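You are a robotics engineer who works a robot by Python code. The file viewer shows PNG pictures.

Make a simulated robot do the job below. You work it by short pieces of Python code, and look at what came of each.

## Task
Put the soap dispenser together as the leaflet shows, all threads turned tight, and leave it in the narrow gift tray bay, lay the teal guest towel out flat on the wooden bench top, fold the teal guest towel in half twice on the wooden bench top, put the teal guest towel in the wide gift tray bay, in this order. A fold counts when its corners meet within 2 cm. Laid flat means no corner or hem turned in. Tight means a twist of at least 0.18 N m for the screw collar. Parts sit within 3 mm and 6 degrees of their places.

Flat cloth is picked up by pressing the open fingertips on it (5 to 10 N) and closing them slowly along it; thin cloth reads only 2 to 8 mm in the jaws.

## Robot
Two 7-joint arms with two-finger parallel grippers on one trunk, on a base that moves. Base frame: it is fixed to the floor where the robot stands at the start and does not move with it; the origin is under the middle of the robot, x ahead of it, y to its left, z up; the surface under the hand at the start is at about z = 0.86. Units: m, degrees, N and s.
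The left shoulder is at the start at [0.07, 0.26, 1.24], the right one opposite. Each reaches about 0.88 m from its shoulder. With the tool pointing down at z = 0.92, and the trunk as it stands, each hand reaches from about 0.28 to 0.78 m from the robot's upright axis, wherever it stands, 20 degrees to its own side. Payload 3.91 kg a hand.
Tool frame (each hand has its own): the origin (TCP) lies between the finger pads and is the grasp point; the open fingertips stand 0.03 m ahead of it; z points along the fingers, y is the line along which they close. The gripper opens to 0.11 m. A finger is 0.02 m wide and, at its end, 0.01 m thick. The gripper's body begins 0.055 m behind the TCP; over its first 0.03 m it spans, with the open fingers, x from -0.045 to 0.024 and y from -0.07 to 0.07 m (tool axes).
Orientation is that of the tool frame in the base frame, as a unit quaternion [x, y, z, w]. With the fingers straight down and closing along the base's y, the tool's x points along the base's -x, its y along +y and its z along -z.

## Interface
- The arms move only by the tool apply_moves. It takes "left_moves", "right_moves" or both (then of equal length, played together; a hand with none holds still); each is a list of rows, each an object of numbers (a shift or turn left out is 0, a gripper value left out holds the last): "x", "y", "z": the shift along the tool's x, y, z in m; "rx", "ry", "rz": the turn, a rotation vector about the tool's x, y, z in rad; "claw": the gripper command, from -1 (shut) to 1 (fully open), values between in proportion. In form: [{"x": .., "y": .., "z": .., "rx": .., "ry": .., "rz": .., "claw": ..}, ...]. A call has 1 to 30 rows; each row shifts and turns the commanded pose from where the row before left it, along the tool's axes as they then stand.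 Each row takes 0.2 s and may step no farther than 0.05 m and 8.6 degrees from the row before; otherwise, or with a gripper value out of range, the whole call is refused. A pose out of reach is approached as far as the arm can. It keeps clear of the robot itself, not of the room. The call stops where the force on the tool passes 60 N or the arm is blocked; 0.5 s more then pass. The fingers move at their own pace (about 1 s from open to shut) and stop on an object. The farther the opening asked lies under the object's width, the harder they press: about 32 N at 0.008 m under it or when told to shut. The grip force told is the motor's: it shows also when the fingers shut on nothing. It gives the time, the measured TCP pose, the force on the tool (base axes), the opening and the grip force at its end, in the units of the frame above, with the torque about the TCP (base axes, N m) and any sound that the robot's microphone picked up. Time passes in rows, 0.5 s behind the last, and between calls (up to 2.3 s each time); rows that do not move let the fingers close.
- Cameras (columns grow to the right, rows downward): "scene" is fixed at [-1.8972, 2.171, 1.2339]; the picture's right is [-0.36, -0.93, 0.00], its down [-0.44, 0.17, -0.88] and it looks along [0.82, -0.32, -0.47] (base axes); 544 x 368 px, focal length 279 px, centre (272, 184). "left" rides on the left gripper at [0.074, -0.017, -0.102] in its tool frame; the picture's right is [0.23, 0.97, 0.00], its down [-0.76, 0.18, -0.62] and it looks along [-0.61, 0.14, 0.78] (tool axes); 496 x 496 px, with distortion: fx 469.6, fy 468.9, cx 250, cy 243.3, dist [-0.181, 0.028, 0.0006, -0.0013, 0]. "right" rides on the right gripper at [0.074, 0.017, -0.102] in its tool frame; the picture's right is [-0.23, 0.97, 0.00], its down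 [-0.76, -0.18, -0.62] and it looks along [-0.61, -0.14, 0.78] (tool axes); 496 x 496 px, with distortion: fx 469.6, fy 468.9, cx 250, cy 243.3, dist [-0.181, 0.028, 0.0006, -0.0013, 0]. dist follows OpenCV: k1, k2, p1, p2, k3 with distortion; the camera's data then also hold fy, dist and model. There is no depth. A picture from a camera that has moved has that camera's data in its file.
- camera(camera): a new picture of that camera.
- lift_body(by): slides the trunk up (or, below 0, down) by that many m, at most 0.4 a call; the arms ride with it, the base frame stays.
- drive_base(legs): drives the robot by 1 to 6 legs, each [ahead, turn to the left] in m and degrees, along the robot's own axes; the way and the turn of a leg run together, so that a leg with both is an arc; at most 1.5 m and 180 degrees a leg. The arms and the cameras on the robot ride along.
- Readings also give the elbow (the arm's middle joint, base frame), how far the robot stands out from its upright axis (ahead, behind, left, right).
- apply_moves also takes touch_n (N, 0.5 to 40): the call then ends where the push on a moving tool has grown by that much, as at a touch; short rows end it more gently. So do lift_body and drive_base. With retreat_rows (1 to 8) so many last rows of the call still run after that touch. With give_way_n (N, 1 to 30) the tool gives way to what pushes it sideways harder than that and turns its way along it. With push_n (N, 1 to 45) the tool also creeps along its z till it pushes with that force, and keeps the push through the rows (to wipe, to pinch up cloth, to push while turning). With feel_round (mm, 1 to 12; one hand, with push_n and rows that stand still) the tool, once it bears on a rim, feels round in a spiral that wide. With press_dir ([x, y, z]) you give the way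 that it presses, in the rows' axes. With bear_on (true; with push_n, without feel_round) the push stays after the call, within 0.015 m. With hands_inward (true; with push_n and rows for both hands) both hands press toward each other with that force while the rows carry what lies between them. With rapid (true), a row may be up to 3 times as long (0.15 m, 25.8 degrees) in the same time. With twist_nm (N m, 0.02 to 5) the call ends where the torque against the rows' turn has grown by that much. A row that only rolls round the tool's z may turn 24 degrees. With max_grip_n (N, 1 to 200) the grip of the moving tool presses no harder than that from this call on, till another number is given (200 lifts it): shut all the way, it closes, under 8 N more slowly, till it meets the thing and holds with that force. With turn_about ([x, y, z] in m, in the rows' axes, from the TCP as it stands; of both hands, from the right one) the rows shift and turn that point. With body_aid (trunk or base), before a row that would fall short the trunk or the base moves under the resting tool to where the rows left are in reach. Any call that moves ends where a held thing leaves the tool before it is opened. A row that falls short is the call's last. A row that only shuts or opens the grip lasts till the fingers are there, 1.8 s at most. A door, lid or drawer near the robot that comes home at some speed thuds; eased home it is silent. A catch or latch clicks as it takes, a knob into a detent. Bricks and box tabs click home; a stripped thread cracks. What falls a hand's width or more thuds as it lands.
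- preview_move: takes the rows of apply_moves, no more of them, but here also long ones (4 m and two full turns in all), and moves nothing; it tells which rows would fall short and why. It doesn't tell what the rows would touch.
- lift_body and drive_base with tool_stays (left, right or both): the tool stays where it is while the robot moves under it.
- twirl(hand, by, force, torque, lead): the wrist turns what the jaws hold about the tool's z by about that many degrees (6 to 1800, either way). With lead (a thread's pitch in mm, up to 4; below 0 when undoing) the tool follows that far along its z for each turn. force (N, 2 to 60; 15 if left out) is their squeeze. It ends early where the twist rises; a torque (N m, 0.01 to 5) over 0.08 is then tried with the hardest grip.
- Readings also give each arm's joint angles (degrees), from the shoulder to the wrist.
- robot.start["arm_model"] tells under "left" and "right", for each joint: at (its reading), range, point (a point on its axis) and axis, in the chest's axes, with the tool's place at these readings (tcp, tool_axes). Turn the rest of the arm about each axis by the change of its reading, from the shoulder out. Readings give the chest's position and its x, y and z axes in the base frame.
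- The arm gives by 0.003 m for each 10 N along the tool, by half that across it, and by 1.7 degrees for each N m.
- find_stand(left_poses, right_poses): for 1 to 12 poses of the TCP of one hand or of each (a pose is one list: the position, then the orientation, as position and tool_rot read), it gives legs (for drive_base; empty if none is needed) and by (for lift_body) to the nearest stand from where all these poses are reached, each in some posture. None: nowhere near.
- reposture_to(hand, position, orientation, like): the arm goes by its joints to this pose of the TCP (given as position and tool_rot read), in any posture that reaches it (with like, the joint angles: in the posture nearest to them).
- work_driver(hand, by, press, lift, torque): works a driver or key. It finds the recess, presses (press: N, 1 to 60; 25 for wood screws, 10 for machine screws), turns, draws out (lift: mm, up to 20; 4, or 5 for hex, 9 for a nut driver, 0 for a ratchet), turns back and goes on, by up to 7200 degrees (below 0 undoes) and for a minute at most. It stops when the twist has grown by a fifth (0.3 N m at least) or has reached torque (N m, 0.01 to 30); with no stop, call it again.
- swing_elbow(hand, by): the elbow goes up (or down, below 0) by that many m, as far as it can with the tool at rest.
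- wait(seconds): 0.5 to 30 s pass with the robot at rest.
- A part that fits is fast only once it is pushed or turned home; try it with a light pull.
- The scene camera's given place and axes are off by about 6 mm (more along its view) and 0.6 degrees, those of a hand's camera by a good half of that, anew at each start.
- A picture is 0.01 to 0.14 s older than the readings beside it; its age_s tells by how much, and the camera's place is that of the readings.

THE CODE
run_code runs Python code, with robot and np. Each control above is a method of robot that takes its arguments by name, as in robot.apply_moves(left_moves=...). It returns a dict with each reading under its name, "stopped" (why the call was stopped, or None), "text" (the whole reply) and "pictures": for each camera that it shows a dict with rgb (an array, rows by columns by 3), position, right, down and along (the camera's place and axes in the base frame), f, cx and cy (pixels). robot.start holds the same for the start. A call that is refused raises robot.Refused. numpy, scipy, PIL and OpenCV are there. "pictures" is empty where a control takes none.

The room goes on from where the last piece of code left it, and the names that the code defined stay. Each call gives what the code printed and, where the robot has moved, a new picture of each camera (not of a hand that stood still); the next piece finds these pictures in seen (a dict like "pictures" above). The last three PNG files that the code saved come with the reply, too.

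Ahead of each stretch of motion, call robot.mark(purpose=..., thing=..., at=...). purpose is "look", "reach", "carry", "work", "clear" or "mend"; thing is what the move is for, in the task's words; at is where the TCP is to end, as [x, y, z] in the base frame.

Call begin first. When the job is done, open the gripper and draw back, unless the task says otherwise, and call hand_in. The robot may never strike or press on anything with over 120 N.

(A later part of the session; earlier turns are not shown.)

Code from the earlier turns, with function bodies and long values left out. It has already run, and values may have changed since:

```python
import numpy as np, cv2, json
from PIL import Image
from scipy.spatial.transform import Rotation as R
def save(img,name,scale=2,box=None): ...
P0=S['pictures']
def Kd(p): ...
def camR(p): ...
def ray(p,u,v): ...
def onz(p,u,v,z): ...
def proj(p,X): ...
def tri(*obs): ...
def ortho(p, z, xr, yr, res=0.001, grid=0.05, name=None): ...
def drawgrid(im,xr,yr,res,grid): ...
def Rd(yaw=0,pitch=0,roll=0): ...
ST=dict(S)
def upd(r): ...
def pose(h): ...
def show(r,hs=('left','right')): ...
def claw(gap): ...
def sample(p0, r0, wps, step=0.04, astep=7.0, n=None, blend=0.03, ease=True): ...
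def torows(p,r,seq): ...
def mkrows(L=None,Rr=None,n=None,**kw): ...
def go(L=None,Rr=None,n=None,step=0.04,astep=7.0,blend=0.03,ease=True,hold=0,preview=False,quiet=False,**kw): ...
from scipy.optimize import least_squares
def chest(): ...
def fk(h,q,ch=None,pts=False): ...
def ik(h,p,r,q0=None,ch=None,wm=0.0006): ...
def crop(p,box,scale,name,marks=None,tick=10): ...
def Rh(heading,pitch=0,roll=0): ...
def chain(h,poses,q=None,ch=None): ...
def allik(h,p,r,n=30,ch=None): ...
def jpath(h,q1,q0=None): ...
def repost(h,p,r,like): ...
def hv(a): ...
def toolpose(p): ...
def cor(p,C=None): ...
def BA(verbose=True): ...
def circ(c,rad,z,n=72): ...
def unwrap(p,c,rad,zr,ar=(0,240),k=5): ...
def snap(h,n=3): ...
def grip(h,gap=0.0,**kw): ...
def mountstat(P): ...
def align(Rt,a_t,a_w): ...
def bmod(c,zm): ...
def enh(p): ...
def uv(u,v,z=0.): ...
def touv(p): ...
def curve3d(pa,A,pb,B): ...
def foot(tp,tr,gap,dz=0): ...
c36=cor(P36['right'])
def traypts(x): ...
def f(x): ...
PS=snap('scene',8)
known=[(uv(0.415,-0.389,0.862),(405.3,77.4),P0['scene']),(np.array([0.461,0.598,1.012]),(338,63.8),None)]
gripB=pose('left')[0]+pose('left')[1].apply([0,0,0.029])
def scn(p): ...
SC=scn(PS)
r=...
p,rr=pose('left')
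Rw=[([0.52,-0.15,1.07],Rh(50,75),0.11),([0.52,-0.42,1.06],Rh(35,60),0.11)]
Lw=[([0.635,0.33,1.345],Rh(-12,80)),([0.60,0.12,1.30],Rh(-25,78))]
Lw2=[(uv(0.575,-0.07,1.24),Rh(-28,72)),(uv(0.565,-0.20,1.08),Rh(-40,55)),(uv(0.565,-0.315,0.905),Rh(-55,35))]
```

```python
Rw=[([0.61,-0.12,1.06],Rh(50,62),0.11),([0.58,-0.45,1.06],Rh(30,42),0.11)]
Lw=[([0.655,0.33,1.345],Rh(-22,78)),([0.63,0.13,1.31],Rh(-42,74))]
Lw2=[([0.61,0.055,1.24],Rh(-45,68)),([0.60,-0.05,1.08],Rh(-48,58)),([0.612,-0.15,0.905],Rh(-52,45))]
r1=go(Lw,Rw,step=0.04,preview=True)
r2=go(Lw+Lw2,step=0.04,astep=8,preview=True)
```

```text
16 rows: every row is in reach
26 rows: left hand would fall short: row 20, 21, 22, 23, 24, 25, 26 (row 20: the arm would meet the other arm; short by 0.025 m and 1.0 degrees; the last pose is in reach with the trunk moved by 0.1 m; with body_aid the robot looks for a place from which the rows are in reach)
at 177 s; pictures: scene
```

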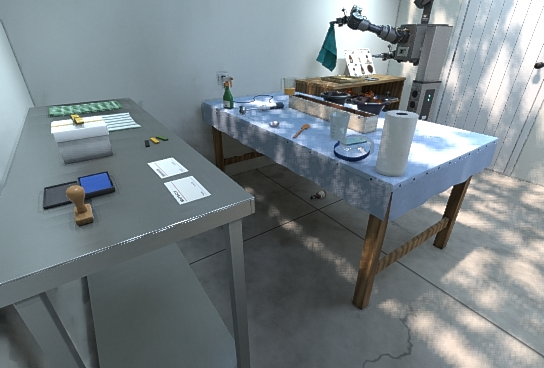

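```python
robot.mark(purpose='carry',thing='teal guest towel',at=[0.612,-0.15,0.905])
r=go(Lw,Rw,step=0.04); print(r['left_elbow'],r['right_elbow'])
r2=go(Lw2,step=0.03,preview=True)
crop(snap('scene',4),(320,15,410,90),12,'s.png',tick=5)
```

```text
t 180.3 stopped: None
  left [0.6276 0.1315 1.3092] ypr [137.5 -74.   -0.5] F [0.6, 0.3, 0.6] T [0.02, -0.01, 0.08] gap 0.003 gf 25.9 q [128.0, 50.8, -104.6, 132.5, -29.8, -23.1, -49.8]
  right [ 0.579  -0.4549  1.058 ] ypr [-150.3  -42.2   -0.4] F [0.0, 0.3, 0.7] T [0.02, 0.01, 0.0] gap 0.11 gf 0.0 q [92.1, 89.0, -89.5, 120.3, -50.1, 0.3, -88.0]
[0.3836, 0.5338, 1.3983] [0.2075, -0.6385, 1.2464]
18 rows: every row is in reach
at 181 s; pictures: scene, right, left, s.png
```

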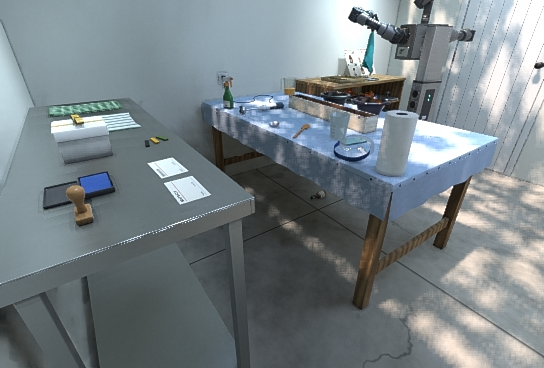

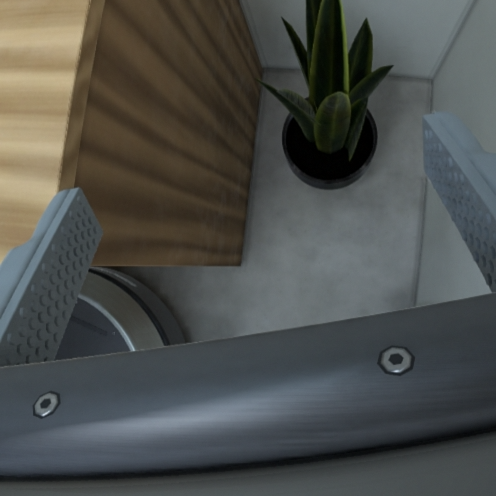

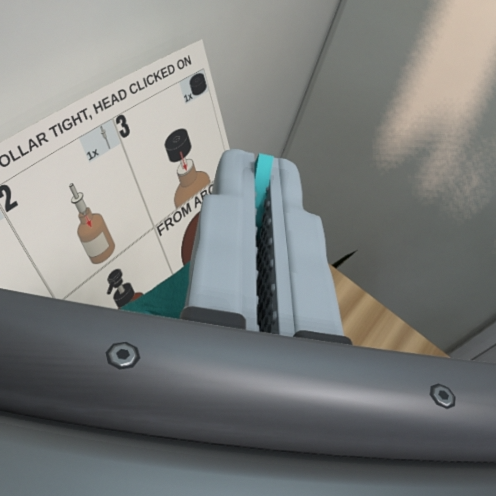

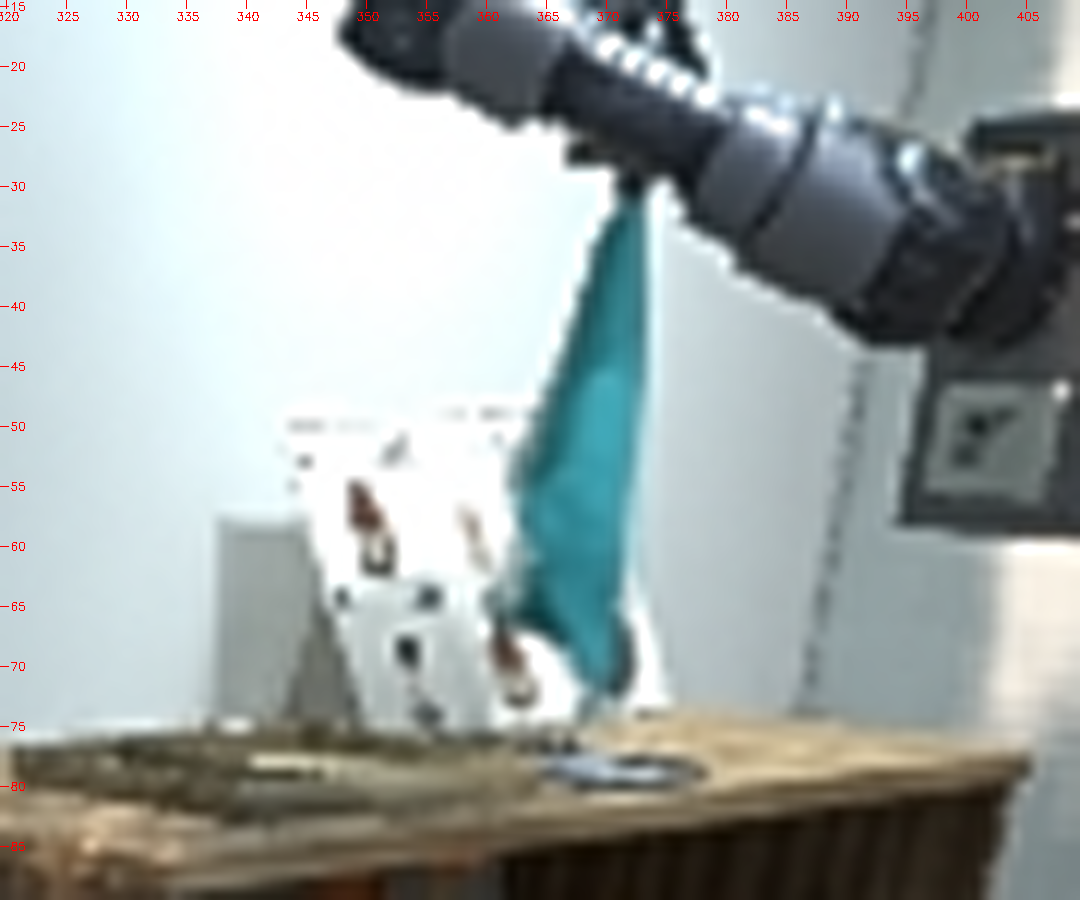

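```python
cr=cor(snap('right',1)); print('right wall',touv(onz(cr,430,80,0)),touv(onz(cr,413,305,0)),'back wall',touv(onz(cr,265,68,0)),'bench foot',touv(onz(cr,241,265,0)))
Lw2=[([0.575,0.06,1.25],Rh(-52,68)),([0.572,-0.05,1.08],Rh(-52,58)),([0.592,-0.155,0.903],Rh(-54,45))]
r2=go(Lw2,step=0.028,preview=True)
if 'every row' in r2['text']:
    r=go(Lw2,step=0.028); print(r['left_elbow'])
    P40={'left':snap('left',2)}
    crop(snap('scene',4),(330,35,410,90),12,'s.png',tick=5)
```

```text
right wall [ 0.949  -0.8309  0.    ] [ 0.3715 -0.8302  0.    ] back wall [ 0.9514 -0.3988 -0.    ] bench foot [ 0.4249 -0.3912  0.    ]
20 rows: every row is in reach
t 188.1 stopped: None
  left [ 0.5893 -0.1569  0.9038] ypr [125.9 -45.    0.2] F [0.0, -0.8, 0.8] T [0.01, -0.01, 0.05] gap 0.003 gf 25.6 q [87.9, -4.9, -119.5, 97.1, -24.6, -35.5, -56.6]
[0.5434, 0.2012, 1.213]
at 188 s; pictures: scene, left, s.png
```

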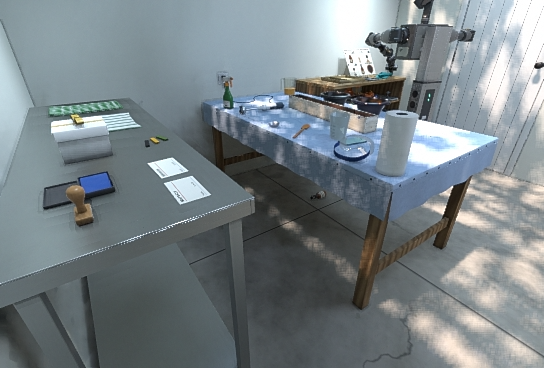

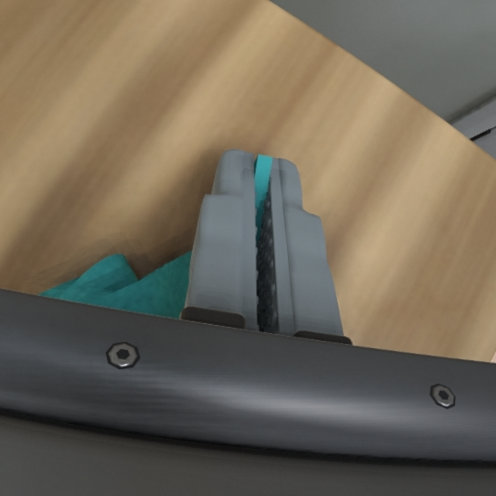

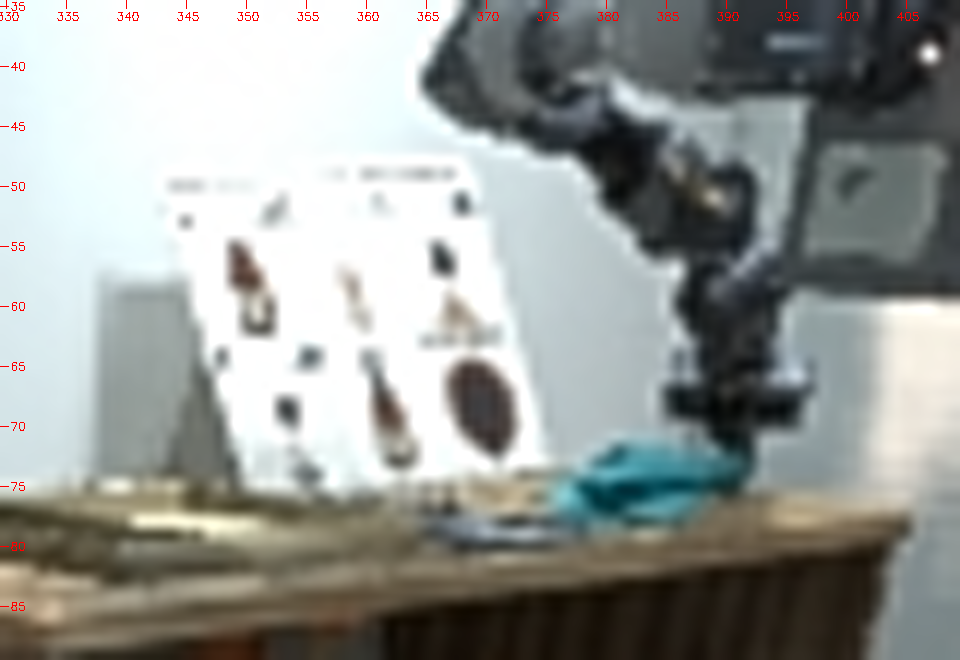

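```python
print('skirt',[np.round(tri((SC,385,220),({'position':np.array([-1.22,1.44,2.]),'right':np.array([1.,0,0]),'down':np.array([0,-1.,0]),'along':np.array([0,0,-1.]),'f':100,'cx':0,'cy':0},0,0))[0],3)])
p,rr=pose('left')
Lw=[(p+[0,0,0.10],Rh(-54,35),0.06),([0.55,0.12,1.10],Rh(-30,10),0.11),([0.48,0.42,1.06],Rh(15,5),0.11),([0.38,0.62,1.05],Rh(45,12),0.11)]
Rw=[([0.60,-0.42,1.06],Rh(28,46),0.11),([0.665,-0.19,1.04],Rh(15,70),0.11)]
r=go(Lw,Rw,step=0.04,preview=True)
if 'every row' in r['text']:
    robot.mark(purpose='clear',thing='teal guest towel',at=[0.38,0.62,1.05])
    grip('left',0.04)
    r=go(Lw,Rw,step=0.04); print(r['left_elbow'],r['right_elbow'],r['stands out'])
    P41={h:snap(h,2) for h in('left','right')}
```

```text
skirt [array([-1.224,  1.437,  0.603])]
25 rows: left hand would fall short: row 21, 22, 23, 24, 25 (row 21: joint 3, 5 at its end (1 is at the shoulder); short by 0.026 m and 3.0 degrees; another posture of the arm reaches the last pose; with body_aid the robot looks for a place from which the rows are in reach)
at 188 s; pictures: scene
```

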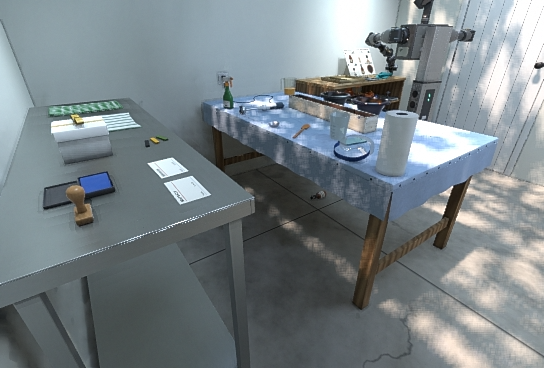

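```python
for end in (([0.42,0.60,1.04],Rh(0,30)),([0.40,0.62,1.02],Rh(-10,20)),([0.44,0.58,1.02],Rh(10,10)),([0.42,0.64,1.04],Rh(20,45))):
    Lw=[(p+[0,0,0.10],Rh(-54,35),0.06),([0.56,0.12,1.08],Rh(-35,20),0.11),([0.50,0.42,1.05],Rh(-15,20),0.11),(end[0],end[1],0.11)]
    print(end[0]); chain('left',[('w',w[0],w[1]) for w in Lw[2:]],[110,30,-120,110,-60,0,-30]); r=go(Lw,Rw,step=0.04,preview=True)
```

```text
[0.42, 0.6, 1.04]
left w [ 121.   79. -111.  137.  -78.   -3.  -47.] 0.0 0.0 elbow [0.27 0.63 1.29] j5 [0.42 0.45 1.3 ] j6 [0.44 0.44 1.23]
left w [ 73. 114. -75. 125. -56.  -1. -77.] 0.0 0.0 elbow [0.05 0.62 1.29] j5 [0.29 0.6  1.27] j6 [0.33 0.6  1.21]
24 rows: every row is in reach
[0.4, 0.62, 1.02]
left w [ 121.   79. -111.  137.  -78.   -3.  -47.] 0.0 0.0 elbow [0.27 0.63 1.29] j5 [0.42 0.45 1.3 ] j6 [0.44 0.44 1.23]
left w [ 53. 113. -66. 117. -54.   8. -89.] 0.0 0.0 elbow [0.08 0.62 1.33] j5 [0.31 0.63 1.27] j6 [0.34 0.63 1.2 ]
25 rows: every row is in reach
[0.44, 0.58, 1.02]
left w [ 121.   79. -111.  137.  -78.   -3.  -47.] 0.0 0.0 elbow [0.27 0.63 1.29] j5 [0.42 0.45 1.3 ] j6 [0.44 0.44 1.23]
left w [ 21. 104. -28. 120. -70.   2. -54.] 0.0 0.0 elbow [0.17 0.63 1.33] j5 [0.39 0.57 1.28] j6 [0.41 0.57 1.21]
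23 rows: left hand would fall short: row 21, 22, 23 (row 21: joint 3, 5 at its end (1 is at the shoulder); short by 0.035 m and 5.0 degrees; another posture of the arm reaches the last pose; with body_aid the robot looks for a place from which the rows are in reach)
[0.42, 0.64, 1.04]
left w [ 121.   79. -111.  137.  -78.   -3.  -47.] 0.0 0.0 elbow [0.27 0.63 1.29] j5 [0.42 0.45 1.3 ] j6 [0.44 0.44 1.23]
left w [ 82. 120. -90. 128. -39. -20. -71.] 0.0 0.0 elbow [0.01 0.6  1.27] j5 [0.24 0.6  1.23] j6 [0.3  0.59 1.18]
25 rows: every row is in reach
at 188 s; pictures: scene
```

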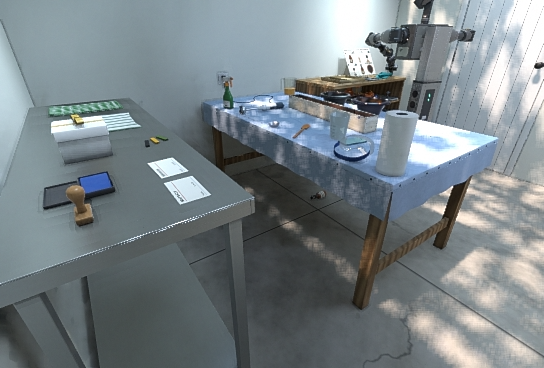

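```python
robot.mark(purpose='clear',thing='teal guest towel',at=[0.42,0.64,1.04])
grip('left',0.04)
r=go(Lw,Rw,step=0.04); print(r['left_elbow'],r['right_elbow'],r['stands out'])
P41={h:snap(h,2) for h in('left','right')}
crop(snap('scene',4),(300,15,410,90),9,'s.png',tick=5)
```

```text
t 188.8 stopped: None
  left [ 0.59   -0.157   0.9038] ypr [126.1 -44.9   0.4] F [0.0, 0.6, 0.0] T [0.0, -0.04, 0.04] gap 0.0399 gf 0.1 q [87.9, -4.9, -119.4, 97.1, -24.7, -35.5, -56.6]
t 194.3 stopped: None
  left [0.4166 0.6381 1.0418] ypr [-160.  -45.   -0.] F [-0.1, -0.3, -0.1] T [0.03, 0.03, -0.03] gap 0.1101 gf 0.1 q [112.4, 122.1, -98.7, 128.3, -63.1, -21.2, -71.6]
  right [ 0.6641 -0.1891  1.0407] ypr [-164.8  -69.9    0.2] F [-0.9, 0.0, 0.3] T [0.01, 0.02, -0.04] gap 0.11 gf 0.0 q [65.2, 50.7, -91.7, 130.8, 13.3, -65.5, -107.7]
[0.0139, 0.5963, 1.1751] [0.4114, -0.5357, 1.1314] [0.609, 0.284, 0.709, 0.6]
at 194 s; pictures: scene, right, left, s.png
```

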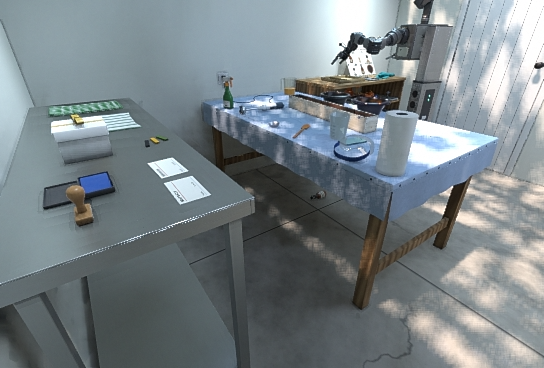

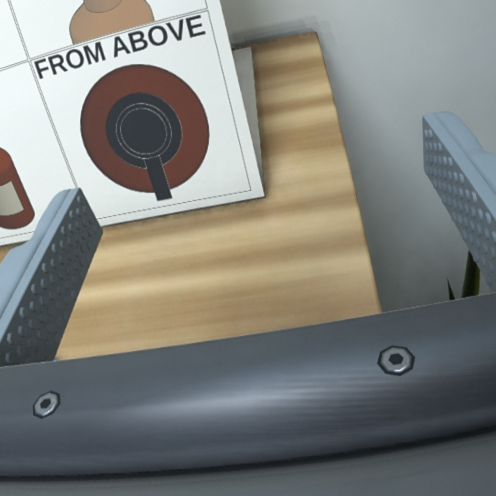

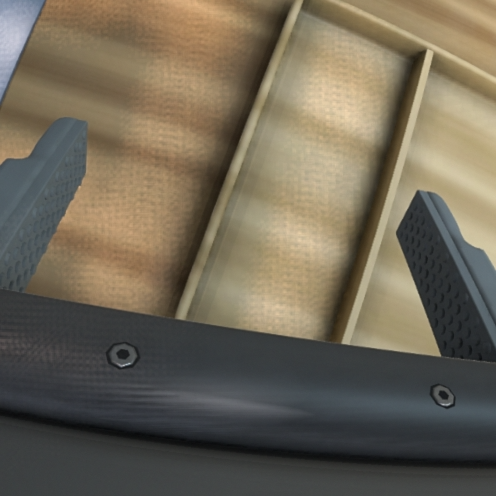

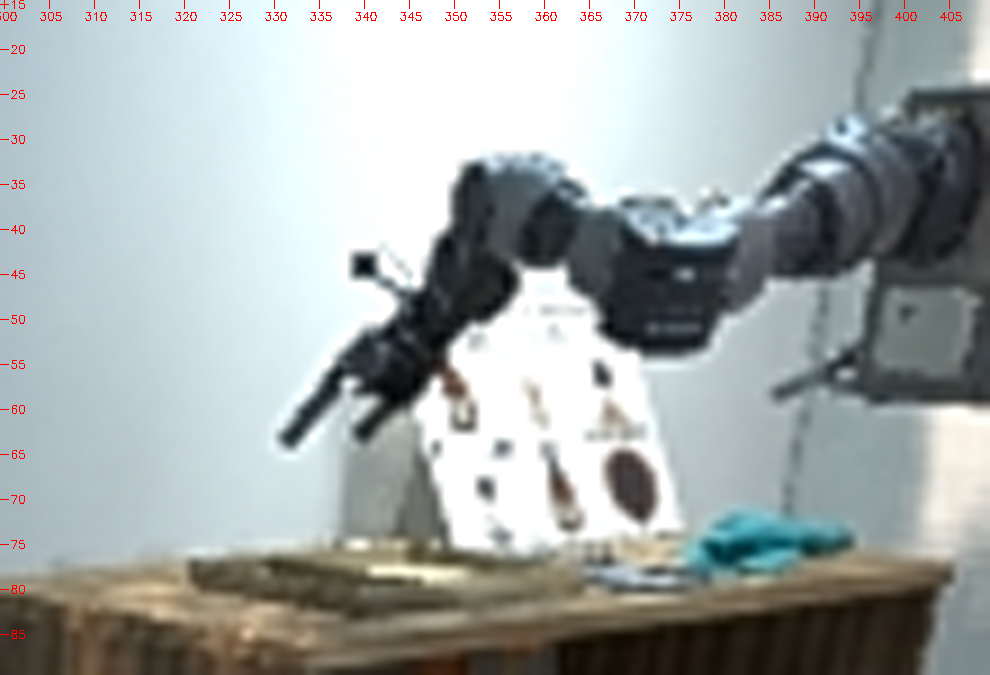

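```python
robot.mark(purpose='mend',thing='soap dispenser on the floor',at=[-0.19,0.58,1.04])
r=upd(robot.drive_base(legs=[[-0.38,0],[0,102]])); show(r); print(r['robot x, y, heading'],r['left_elbow'],r['right_elbow'])
print(touv(np.array(r['right_elbow'])),touv(np.array(r['right_position'])),touv(np.array(r['left_position'])))
P42={h:snap(h,2) for h in('left','right')}
```

```text
t 200.9 stopped: None
  left [-0.9742  0.1467  1.0401] ypr [-55.7 -45.2  -0.1] F [0.4, -0.7, 0.3] T [-0.01, -0.02, -0.02] gap 0.1101 gf 0.0 q [112.3, 122.0, -98.9, 128.2, -62.8, -21.4, -71.7]
  right [-0.2338  0.59    1.0415] ypr [-60.4 -69.8   0.2] F [0.9, 0.0, -0.7] T [0.02, -0.01, 0.03] gap 0.11 gf 0.0 q [65.0, 50.6, -91.6, 130.8, 13.5, -65.5, -108.0]
[-0.2772, -0.0028, 104.1] [-0.8355, -0.2365, 1.1704] [0.1641, 0.4279, 1.1297]
[0.2627 0.3755 1.1297] [-0.0841  0.629   1.0415] [-0.9098  0.378   1.0401]
at 201 s; pictures: scene, right, left
```

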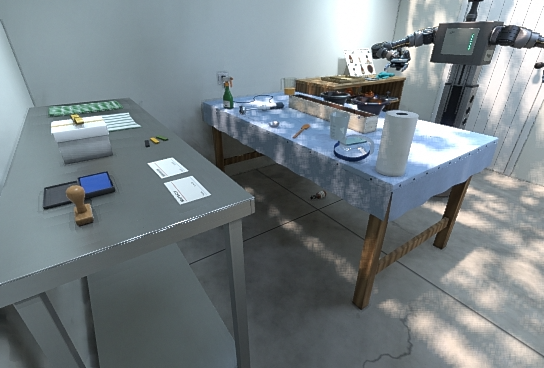

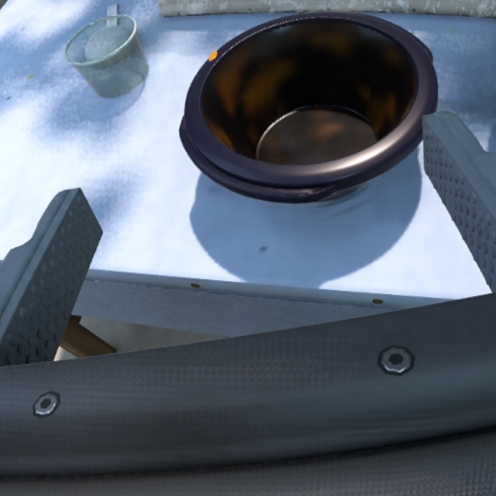

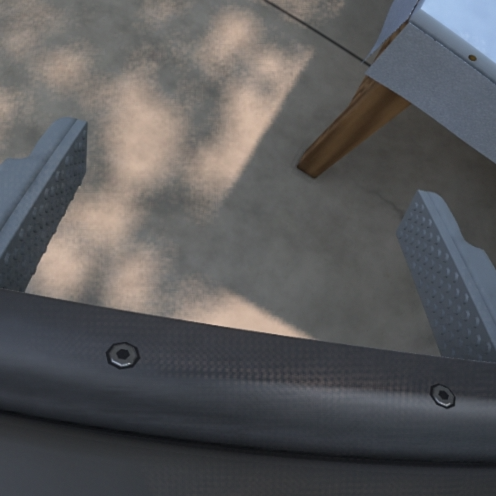

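```python
cr=cor(P42['right']);cl=cor(P42['left'])
print('corner',tri((cl,410,20),(SC,497.5,137)),'skirt corner',tri((cl,366,75),(SC,491,168)))
print('leg',touv(onz(cl,308,172,0)))
for z in(0.75,0.77): print([touv(onz(cr,u,v,z)) for u,v in[(90,277),(300,292),(440,303)]],touv(onz(cl,410,20,z)),touv(onz(cl,495,78,z)))
for z in(0.58,0.6,0.62): print([touv(onz(cr,u,v,z)) for u,v in[(75,314),(230,336)]],touv(onz(cl,495,163,z)))
```

```text
corner (array([-0.99703347,  0.49990774,  0.75405848]), [0.0066, 0.0066]) skirt corner (array([-1.01009181,  0.51033552,  0.58795147]), [0.0127, 0.0127])
leg [-0.7755  0.7918  0.    ]
[array([-0.3478,  0.7351,  0.75  ]), array([-0.1218,  0.7388,  0.75  ]), array([0.0038, 0.7381, 0.75  ])] [-0.8523  0.727   0.75  ] [-0.7343  0.7304  0.75  ]
[array([-0.3327,  0.7266,  0.77  ]), array([-0.1181,  0.7301,  0.77  ]), array([0.0011, 0.7295, 0.77  ])] [-0.8556  0.7092  0.77  ] [-0.7433  0.7124  0.77  ]
[array([-0.4793,  0.7458,  0.58  ]), array([-0.2354,  0.7424,  0.58  ])] [-0.6036  0.7506  0.58  ]
[array([-0.4641,  0.7395,  0.6   ]), array([-0.2289,  0.7362,  0.6   ])] [-0.6144  0.7371  0.6   ]
[array([-0.4489,  0.7331,  0.62  ]), array([-0.2223,  0.7299,  0.62  ])] [-0.6252  0.7236  0.62  ]
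at 201 s; pictures: none, as the robot has not moved
```

```python
robot.mark(purpose='mend',thing='soap dispenser on the floor',at=[-0.234,0.59,0.32])
r=upd(robot.lift_body(by=-0.38)); print(r['stopped'])
if not r['stopped']:
    r=upd(robot.lift_body(by=-0.34))
show(r); print(r['trunk travel left (down, up)'],r['chest position'],r['right_elbow'],r['left_elbow'])
P43={h:snap(h,3) for h in('left','right')}
crop(enh(P43['right']),(0,0,496,360),2.3,'r.png',tick=20)
```

```text
None
t 211.2 stopped: None
  left [-0.9744  0.1457  0.3226] ypr [-55.8 -45.1  -0. ] F [-0.1, -0.8, 0.1] T [-0.01, -0.01, -0.01] gap 0.1101 gf 0.1 q [112.7, 122.2, -99.3, 128.1, -62.7, -21.4, -72.2]
  right [-0.2338  0.5891  0.3207] ypr [-60.8 -69.9   0. ] F [0.7, 0.0, -0.7] T [-0.02, -0.01, 0.01] gap 0.11 gf 0.0 q [64.4, 50.3, -91.7, 130.6, 15.1, -65.5, -109.5]
[-0.034, 0.906] [-0.2791, -0.0016, 0.5268] [0.1634, 0.4293, 0.4109] [-0.8362, -0.236, 0.4534]
at 211 s; pictures: scene, right, left, r.png
```

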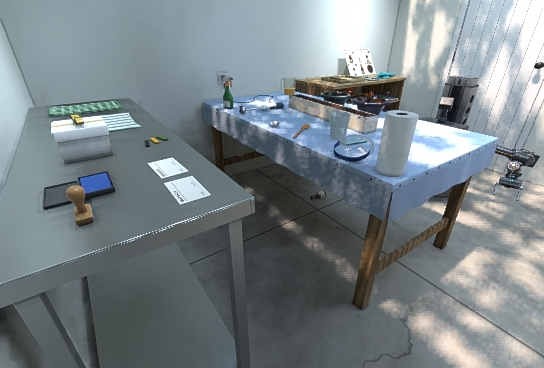

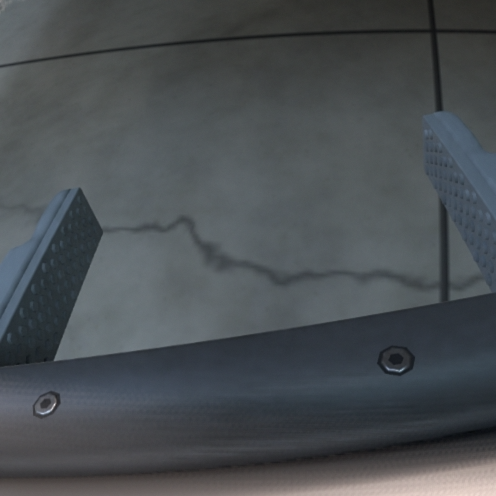

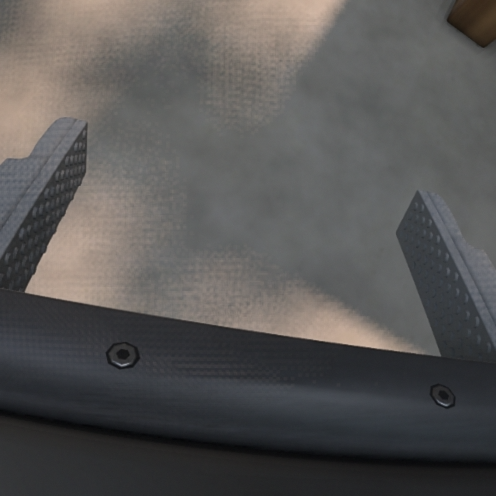

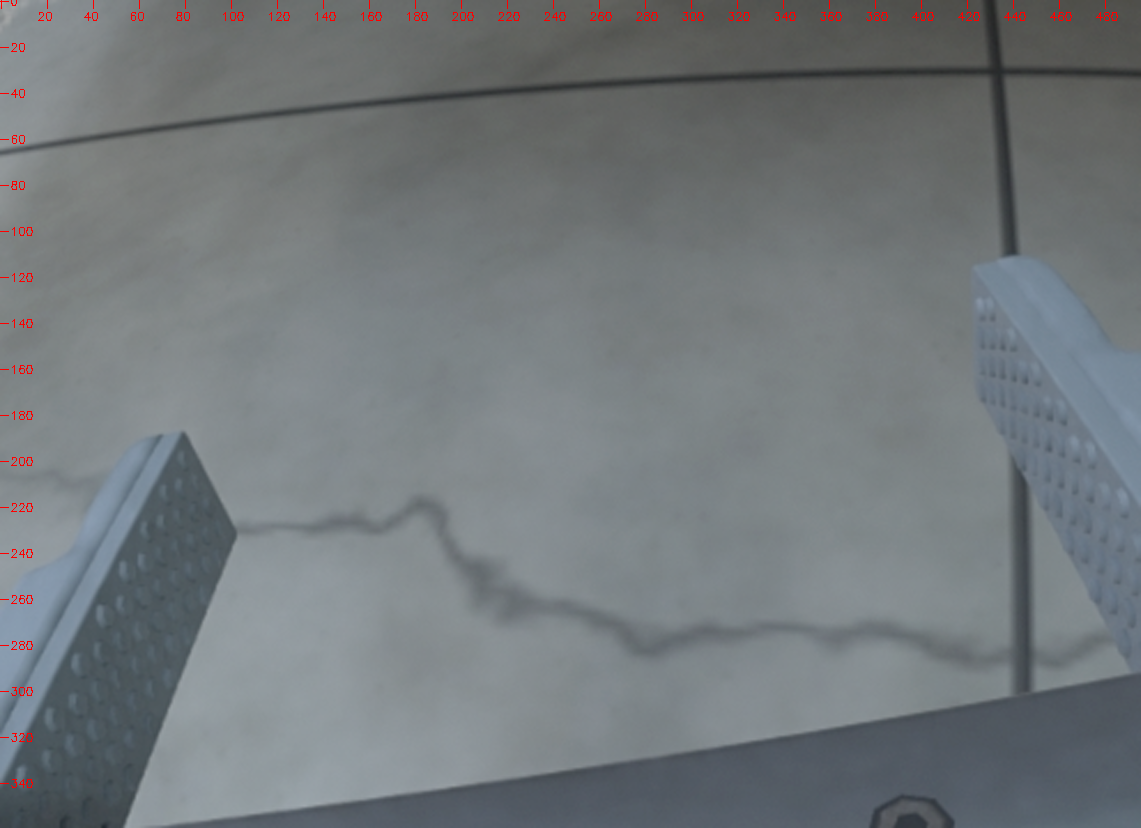

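```python
cr=cor(P43['right'])
j1=onz(cr,433,30,0); j2=onz(SC,317.5,208.7,0); print(j1,j2)
dB=onz(SC,321,194.5,0.028)+(j1-j2); dH=onz(SC,311,197.3,0.025)+(j1-j2); print(dB,dH,touv(dB),touv(dH),proj(cr,[dB,dH]))
def chest_at(x,y,hd,z=0.527): return (np.array([x,y,z]),R.from_euler('z',hd,degrees=True).as_matrix())
axh=np.degrees(np.arctan2(*(dH-dB)[1::-1]));print(axh)
for (u_,v_,hd) in [(-0.24,0.42,104),(-0.20,0.44,110),(-0.20,0.47,112),(-0.22,0.47,104)]:
    b=uv(u_,v_); ch=chest_at(b[0],b[1],hd,0.50)
    for pit in(-12,0):
        Rg=Rh(axh,pit); tcp=dB+0.02*hv(axh)-0.012*Rg.apply([0,0,1])
        q,e,a=ik('right',tcp,Rg,[90,10,-120,80,-60,20,-40],ch); J=fk('right',q,ch,True)[2]; print((u_,v_,hd),pit,q,e,a,'elbow',touv(J[3]),'sh',touv(J[1]))
```

```text
[-0.26859233  1.13839489  0.        ] [-0.26319705  1.12980311  0.        ]
[-0.11947905  1.02179111  0.028     ] [-0.1259848   1.12256884  0.025     ] [0.1313 1.0203 0.028 ] [0.1493 1.1197 0.025 ] [[538.75408759  86.96792351]
 [537.325782    38.97458829]]
93.6936302517955
(-0.24, 0.42, 104) -12 [  76.   11. -147.   22.  -54.   52.  -50.] 0.002 0.8 elbow [0.0761 0.8471 0.3842] sh [0.0204 0.4898 0.5   ]
(-0.24, 0.42, 104) 0 [  77.   27. -110.   47.  -62.    9.  -56.] 0.0 0.0 elbow [0.1663 0.8288 0.4109] sh [0.0204 0.4898 0.5   ]
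(-0.2, 0.44, 110) -12 [  79.   29. -120.   49.  -65.   22.  -49.] 0.0 0.0 elbow [0.1759 0.8862 0.4192] sh [0.0517 0.5366 0.5   ]
(-0.2, 0.44, 110) 0 [  77.   39. -108.   69.  -61.   -0.  -42.] 0.0 0.0 elbow [0.2342 0.8599 0.4203] sh [0.0517 0.5366 0.5   ]
(-0.2, 0.47, 112) -12 [  79.   38. -116.   65.  -64.   14.  -43.] 0.0 0.0 elbow [0.2145 0.9087 0.4265] sh [0.0481 0.5754 0.5   ]
(-0.2, 0.47, 112) 0 [  76.   46. -107.   80.  -61.   -5.  -38.] 0.0 0.0 elbow [0.2593 0.8812 0.4224] sh [0.0481 0.5754 0.5   ]
(-0.22, 0.47, 104) -12 [  79.   24. -121.   50.  -65.   22.  -50.] 0.0 0.0 elbow [0.1701 0.8867 0.4163] sh [0.0404 0.5398 0.5   ]
(-0.22, 0.47, 104) 0 [  77.   35. -109.   69.  -62.   -1.  -44.] 0.0 0.0 elbow [0.2335 0.8559 0.4167] sh [0.0404 0.5398 0.5   ]
at 211 s; pictures: none, as the robot has not moved
```

```python
r=upd(robot.drive_base(legs=[[0.385,6]])); show(r); print(r['robot x, y, heading'],touv(np.array(r['right_elbow'])),touv(np.array(r['left_position'])),r['chest position'])
p,rr=pose('right')
Rg=Rh(94,-10)
Rw=[([-0.23,1.02,0.17],Rh(106,40),0.11),(dB+[0,0.045,0.095],Rh(94,-4),0.11)]
q=ST['right_joint angles']
for pp,s,_ in sample(p,rr,Rw)[1::2]:
    q,e,a=ik('right',pp,s,q); J=fk('right',q,None,True)[2]; print(np.round(pp,2),q,e,'elbow',touv(J[3]),'j5',touv(J[4]))
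go(None,Rw,preview=True);
```

```text
t 213.7 stopped: None
  left [-1.1062  0.4345  0.3221] ypr [-48.9 -45.2   0. ] F [0.3, -0.7, 0.0] T [-0.02, 0.0, -0.01] gap 0.1101 gf 0.0 q [112.7, 122.0, -99.4, 128.1, -62.7, -21.6, -72.0]
  right [-0.4219  0.9621  0.3209] ypr [-53.6 -69.9   0.3] F [-0.6, -0.3, 0.2] T [0.01, -0.01, 0.01] gap 0.11 gf 0.0 q [64.4, 50.5, -91.7, 130.7, 15.2, -65.4, -109.6]
[-0.3945, 0.3678, 111.2] [0.1942 0.8269 0.4117] [-0.9682  0.6892  0.3221] [-0.3956, 0.3713, 0.526]
[-0.38  0.98  0.28] [ 53.  54. -71. 129. -18. -64. -87.] 0.0 elbow [0.2178 0.7936 0.386 ] j5 [-0.0031  0.8711  0.3891]
[-0.32  0.99  0.24] [ 51.  58. -66. 125. -38. -59. -70.] 0.0 elbow [0.2371 0.7756 0.3945] j5 [0.0301 0.8851 0.3948]
[-0.26  1.01  0.19] [ 52.  61. -69. 117. -45. -52. -62.] 0.0 elbow [0.2494 0.766  0.4062] j5 [0.063  0.9053 0.3808]
[-0.21  1.03  0.16] [ 64.  62. -81. 108. -53. -39. -52.] 0.0 elbow [0.2504 0.7809 0.4406] j5 [0.0855 0.9404 0.3937]
[-0.18  1.04  0.15] [ 76.  59. -95.  95. -59. -21. -48.] 0.0 elbow [0.2358 0.8074 0.4698] j5 [0.1019 0.9865 0.4004]
[-0.14  1.06  0.13] [  83.   53. -106.   78.  -63.   -3.  -50.] 0.0 elbow [0.2076 0.8387 0.4869] j5 [0.1178 1.0368 0.4002]
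[-0.12  1.07  0.12] [  85.   46. -115.   61.  -66.   13.  -56.] 0.0 elbow [0.1723 0.8668 0.4883] j5 [0.1285 1.0748 0.3901]
14 rows: every row is in reach
at 214 s; pictures: scene, right, left
```

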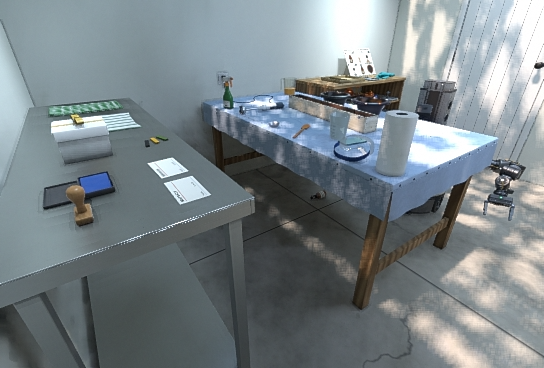

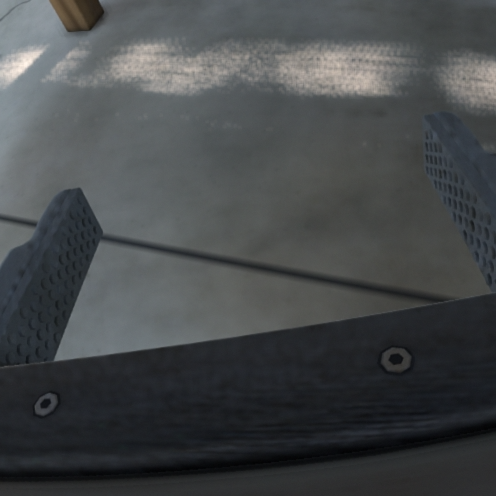

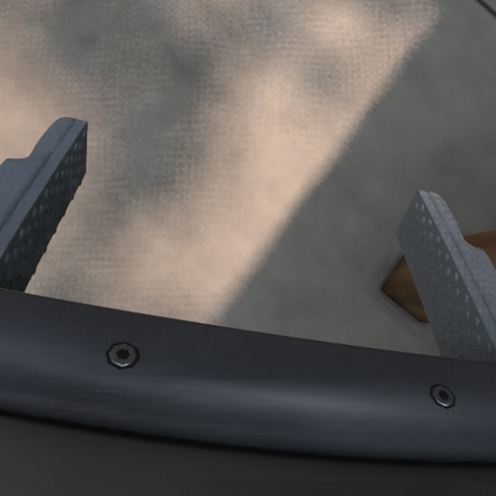

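```python
Rw=[([-0.25,1.02,0.19],Rh(108,45),0.11),([-0.135,1.06,0.145],Rh(96,20),0.11)]
r=go(None,Rw,preview=True)
if 'every row' in r['text']:
    robot.mark(purpose='mend',thing='soap dispenser on the floor',at=[-0.12,1.04,0.04])
    r=go(None,Rw); print(touv(np.array(r['right_elbow'])))
    P44={h:snap(h,4) for h in('right',)}
    crop(enh(P44['right']),(100,0,420,350),3,'r.png',tick=20)
```

```text
11 rows: every row is in reach
t 216.4 stopped: None
  right [-0.1352  1.0595  0.1477] ypr [-84.1 -19.9  -0.3] F [0.6, -0.8, 0.2] T [-0.01, -0.03, 0.03] gap 0.11 gf 0.0 q [79.1, 61.7, -99.6, 91.9, -56.0, -19.2, -48.6]
[0.2488 0.7934 0.4839]
at 216 s; pictures: scene, right, r.png
```

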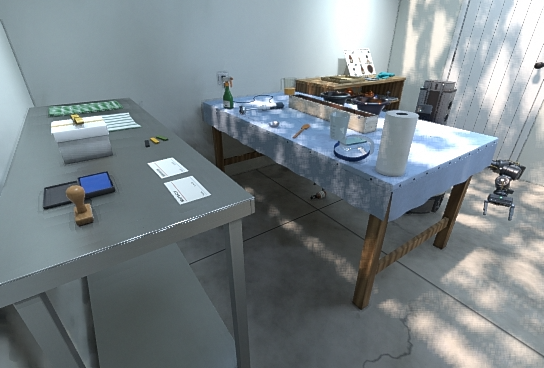

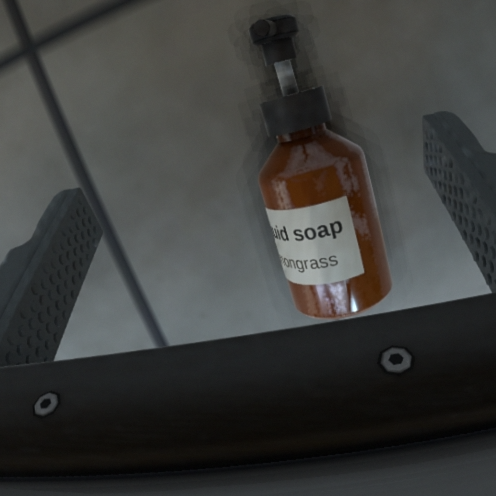

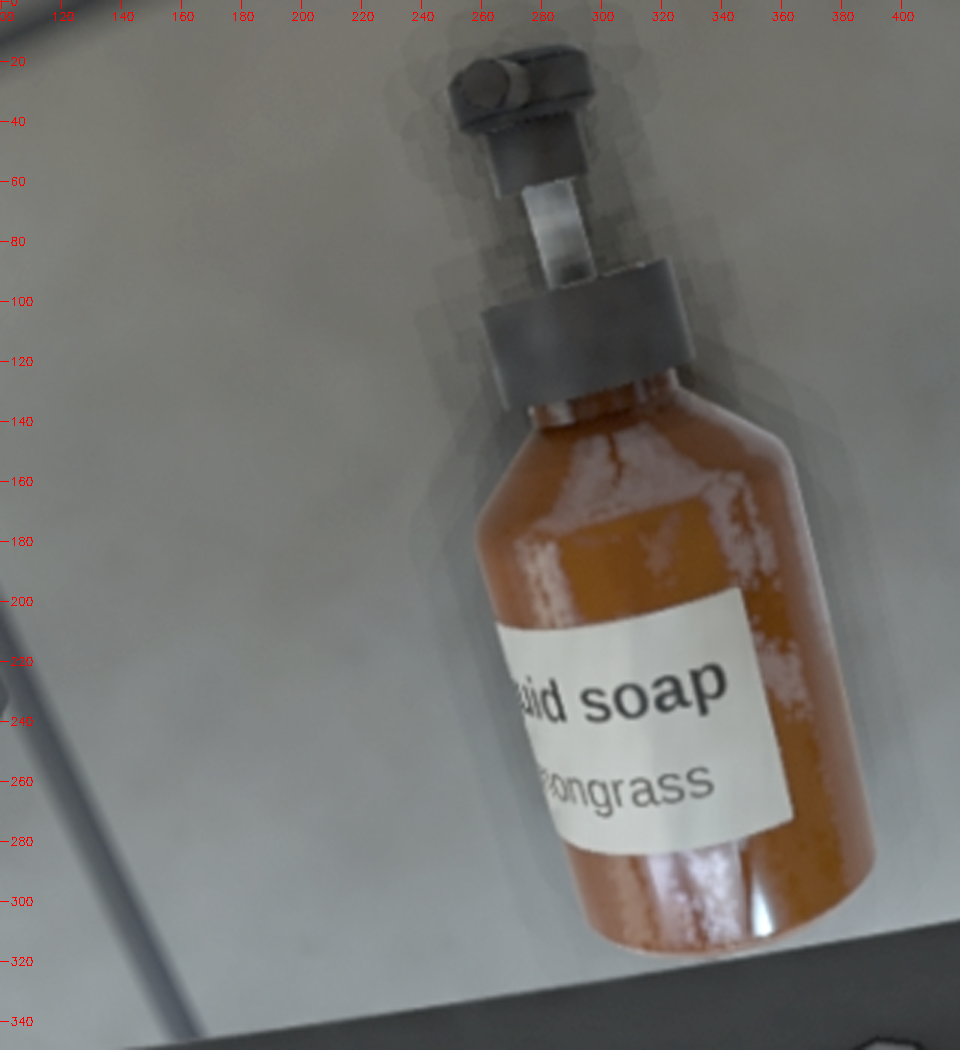

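```python
cr=cor(P44['right'])
pts={k:onz(cr,u,v,0.0277) for k,(u,v) in dict(headtop=(272,21.5),headbot=(280,61.5),coltop=(291.5,94),colbot=(299,128),sh=(310.5,165),bot=(343,297)).items()}
a_=pts['headtop']-pts['bot'];a_/=np.linalg.norm(a_); axh=np.degrees(np.arctan2(a_[1],a_[0]))
print(axh,{k:(np.round(v,4),round(float((v-pts['bot'])@a_),4)) for k,v in pts.items()})
print('width',np.linalg.norm(onz(cr,259,177,0.0277)-onz(cr,363,154,0.0277)))
Rg=Rh(axh,-10); zt=Rg.apply([0,0,1]); G=pts['coltop']-a_*(0.1114-0.045); tcp=G-0.010*zt; print(G,tcp)
Rw=[(tcp-0.06*zt,Rg,0.085),(tcp-0.02*zt,Rg,0.085)]
r=go(None,Rw+[(tcp,Rg)],preview=True)
if 'every row' in r['text']:
    r=go(None,Rw,step=0.03); print(touv(np.array(r['right_elbow'])))
    P45={h:snap(h,3) for h in('right',)}
    crop(enh(P45['right']),(60,0,460,360),2.6,'r.png',proj(cor(P45['right']),[G+a_*t+hv(axh+90)*s for t in np.arange(-0.04,0.07,0.005) for s in(-0.0277,0,0.0277)]),tick=20)
```

```text
99.79988320622452 {'headtop': (array([-0.127 ,  1.1269,  0.0277]), 0.1503), 'headbot': (array([-0.1251,  1.1074,  0.0277]), 0.1307), 'coltop': (array([-0.121 ,  1.0911,  0.0277]), 0.114), 'colbot': (array([-0.1188,  1.074 ,  0.0277]), 0.0967), 'sh': (array([-0.1145,  1.0547,  0.0277]), 0.0769), 'bot': (array([-0.1015,  0.9789,  0.0277]), 0.0)}
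width 0.05455332690919647
[-0.10973529  1.02571221  0.0277    ] [-0.11003085  1.02742336  0.03754808]
7 rows: every row is in reach
t 218.3 stopped: None
  right [-0.1091  1.0322  0.0549] ypr [-80.2   9.9   0.1] F [-0.5, 0.6, -0.5] T [0.01, 0.03, 0.01] gap 0.085 gf 0.1 q [73.1, 43.0, -106.9, 51.0, -69.3, 11.1, -68.4]
[0.1539 0.863  0.4295]
at 218 s; pictures: scene, right, r.png
```

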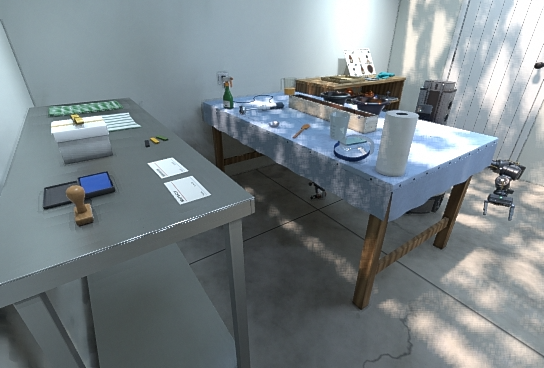

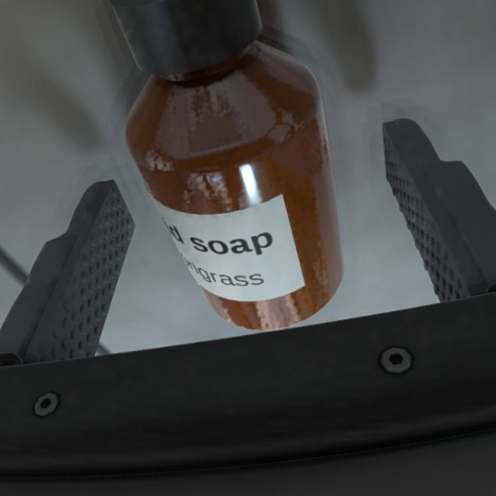

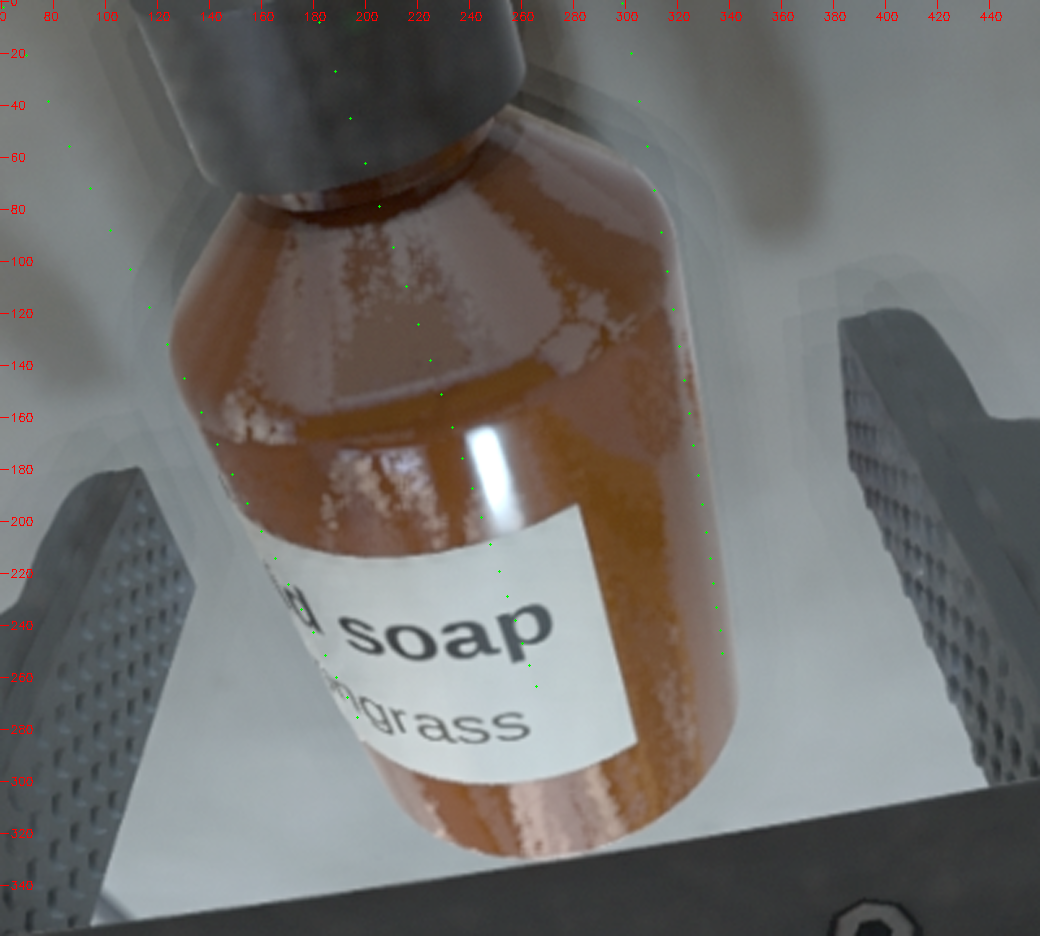

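```python
r=upd(robot.apply_moves(right_moves=[dict(z=0.008,y=-0.0005,claw=claw(0.075)),dict(z=0.005),dict(z=0.002)])); show(r,['right'])
r=grip('right',0.0)
Pa=snap('right',2)
p,rr=pose('right')
if 0.05<r['right_finger_gap']<0.06:
    ax_d=rr.inv().apply(a_); G_t=rr.inv().apply(G-p); G_t[1]=0; print(ax_d,G_t)
    r=go(None,[(p+[0,-0.005,0.035],None)],n=3,hold=2); print(r.get('right_mean force'))
    Pb=snap('right',2)
    Image.fromarray(np.hstack([crop(enh(q_),(80,0,400,360),1.8,None,tick=20) for q_ in(Pa,Pb)])).save('r.png')
```

```text
t 219.4 stopped: None
  right [-0.1091  1.0282  0.0406] ypr [-80.2   9.9   0.1] F [0.1, 0.2, 0.4] T [0.03, 0.0, 0.02] gap 0.0748 gf 0.0 q [71.5, 42.4, -106.9, 50.0, -67.8, 11.0, -68.5]
t 220.4 stopped: None
  right [-0.1092  1.0282  0.0403] ypr [-80.2   9.9   0.1] F [0.5, -0.6, 0.4] T [0.01, -0.01, 0.01] gap 0.0539 gf 32.1 q [71.4, 42.4, -106.9, 50.0, -67.7, 11.0, -68.5]
[ 9.85241048e-01 -4.34834971e-04 -1.71172101e-01] [-0.00016933  0.          0.01281727]
t 221.5 stopped: None
  right [-0.1103  1.0224  0.0739] ypr [-80.2   9.9   0.1] F [0.7, -0.4, -2.2] T [0.0, -0.02, -0.01] gap 0.0539 gf 32.1 q [75.0, 46.5, -104.9, 58.9, -71.6, 8.2, -65.1]
[-0.1, -0.09, -1.98]
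at 222 s; pictures: scene, right, r.png
```

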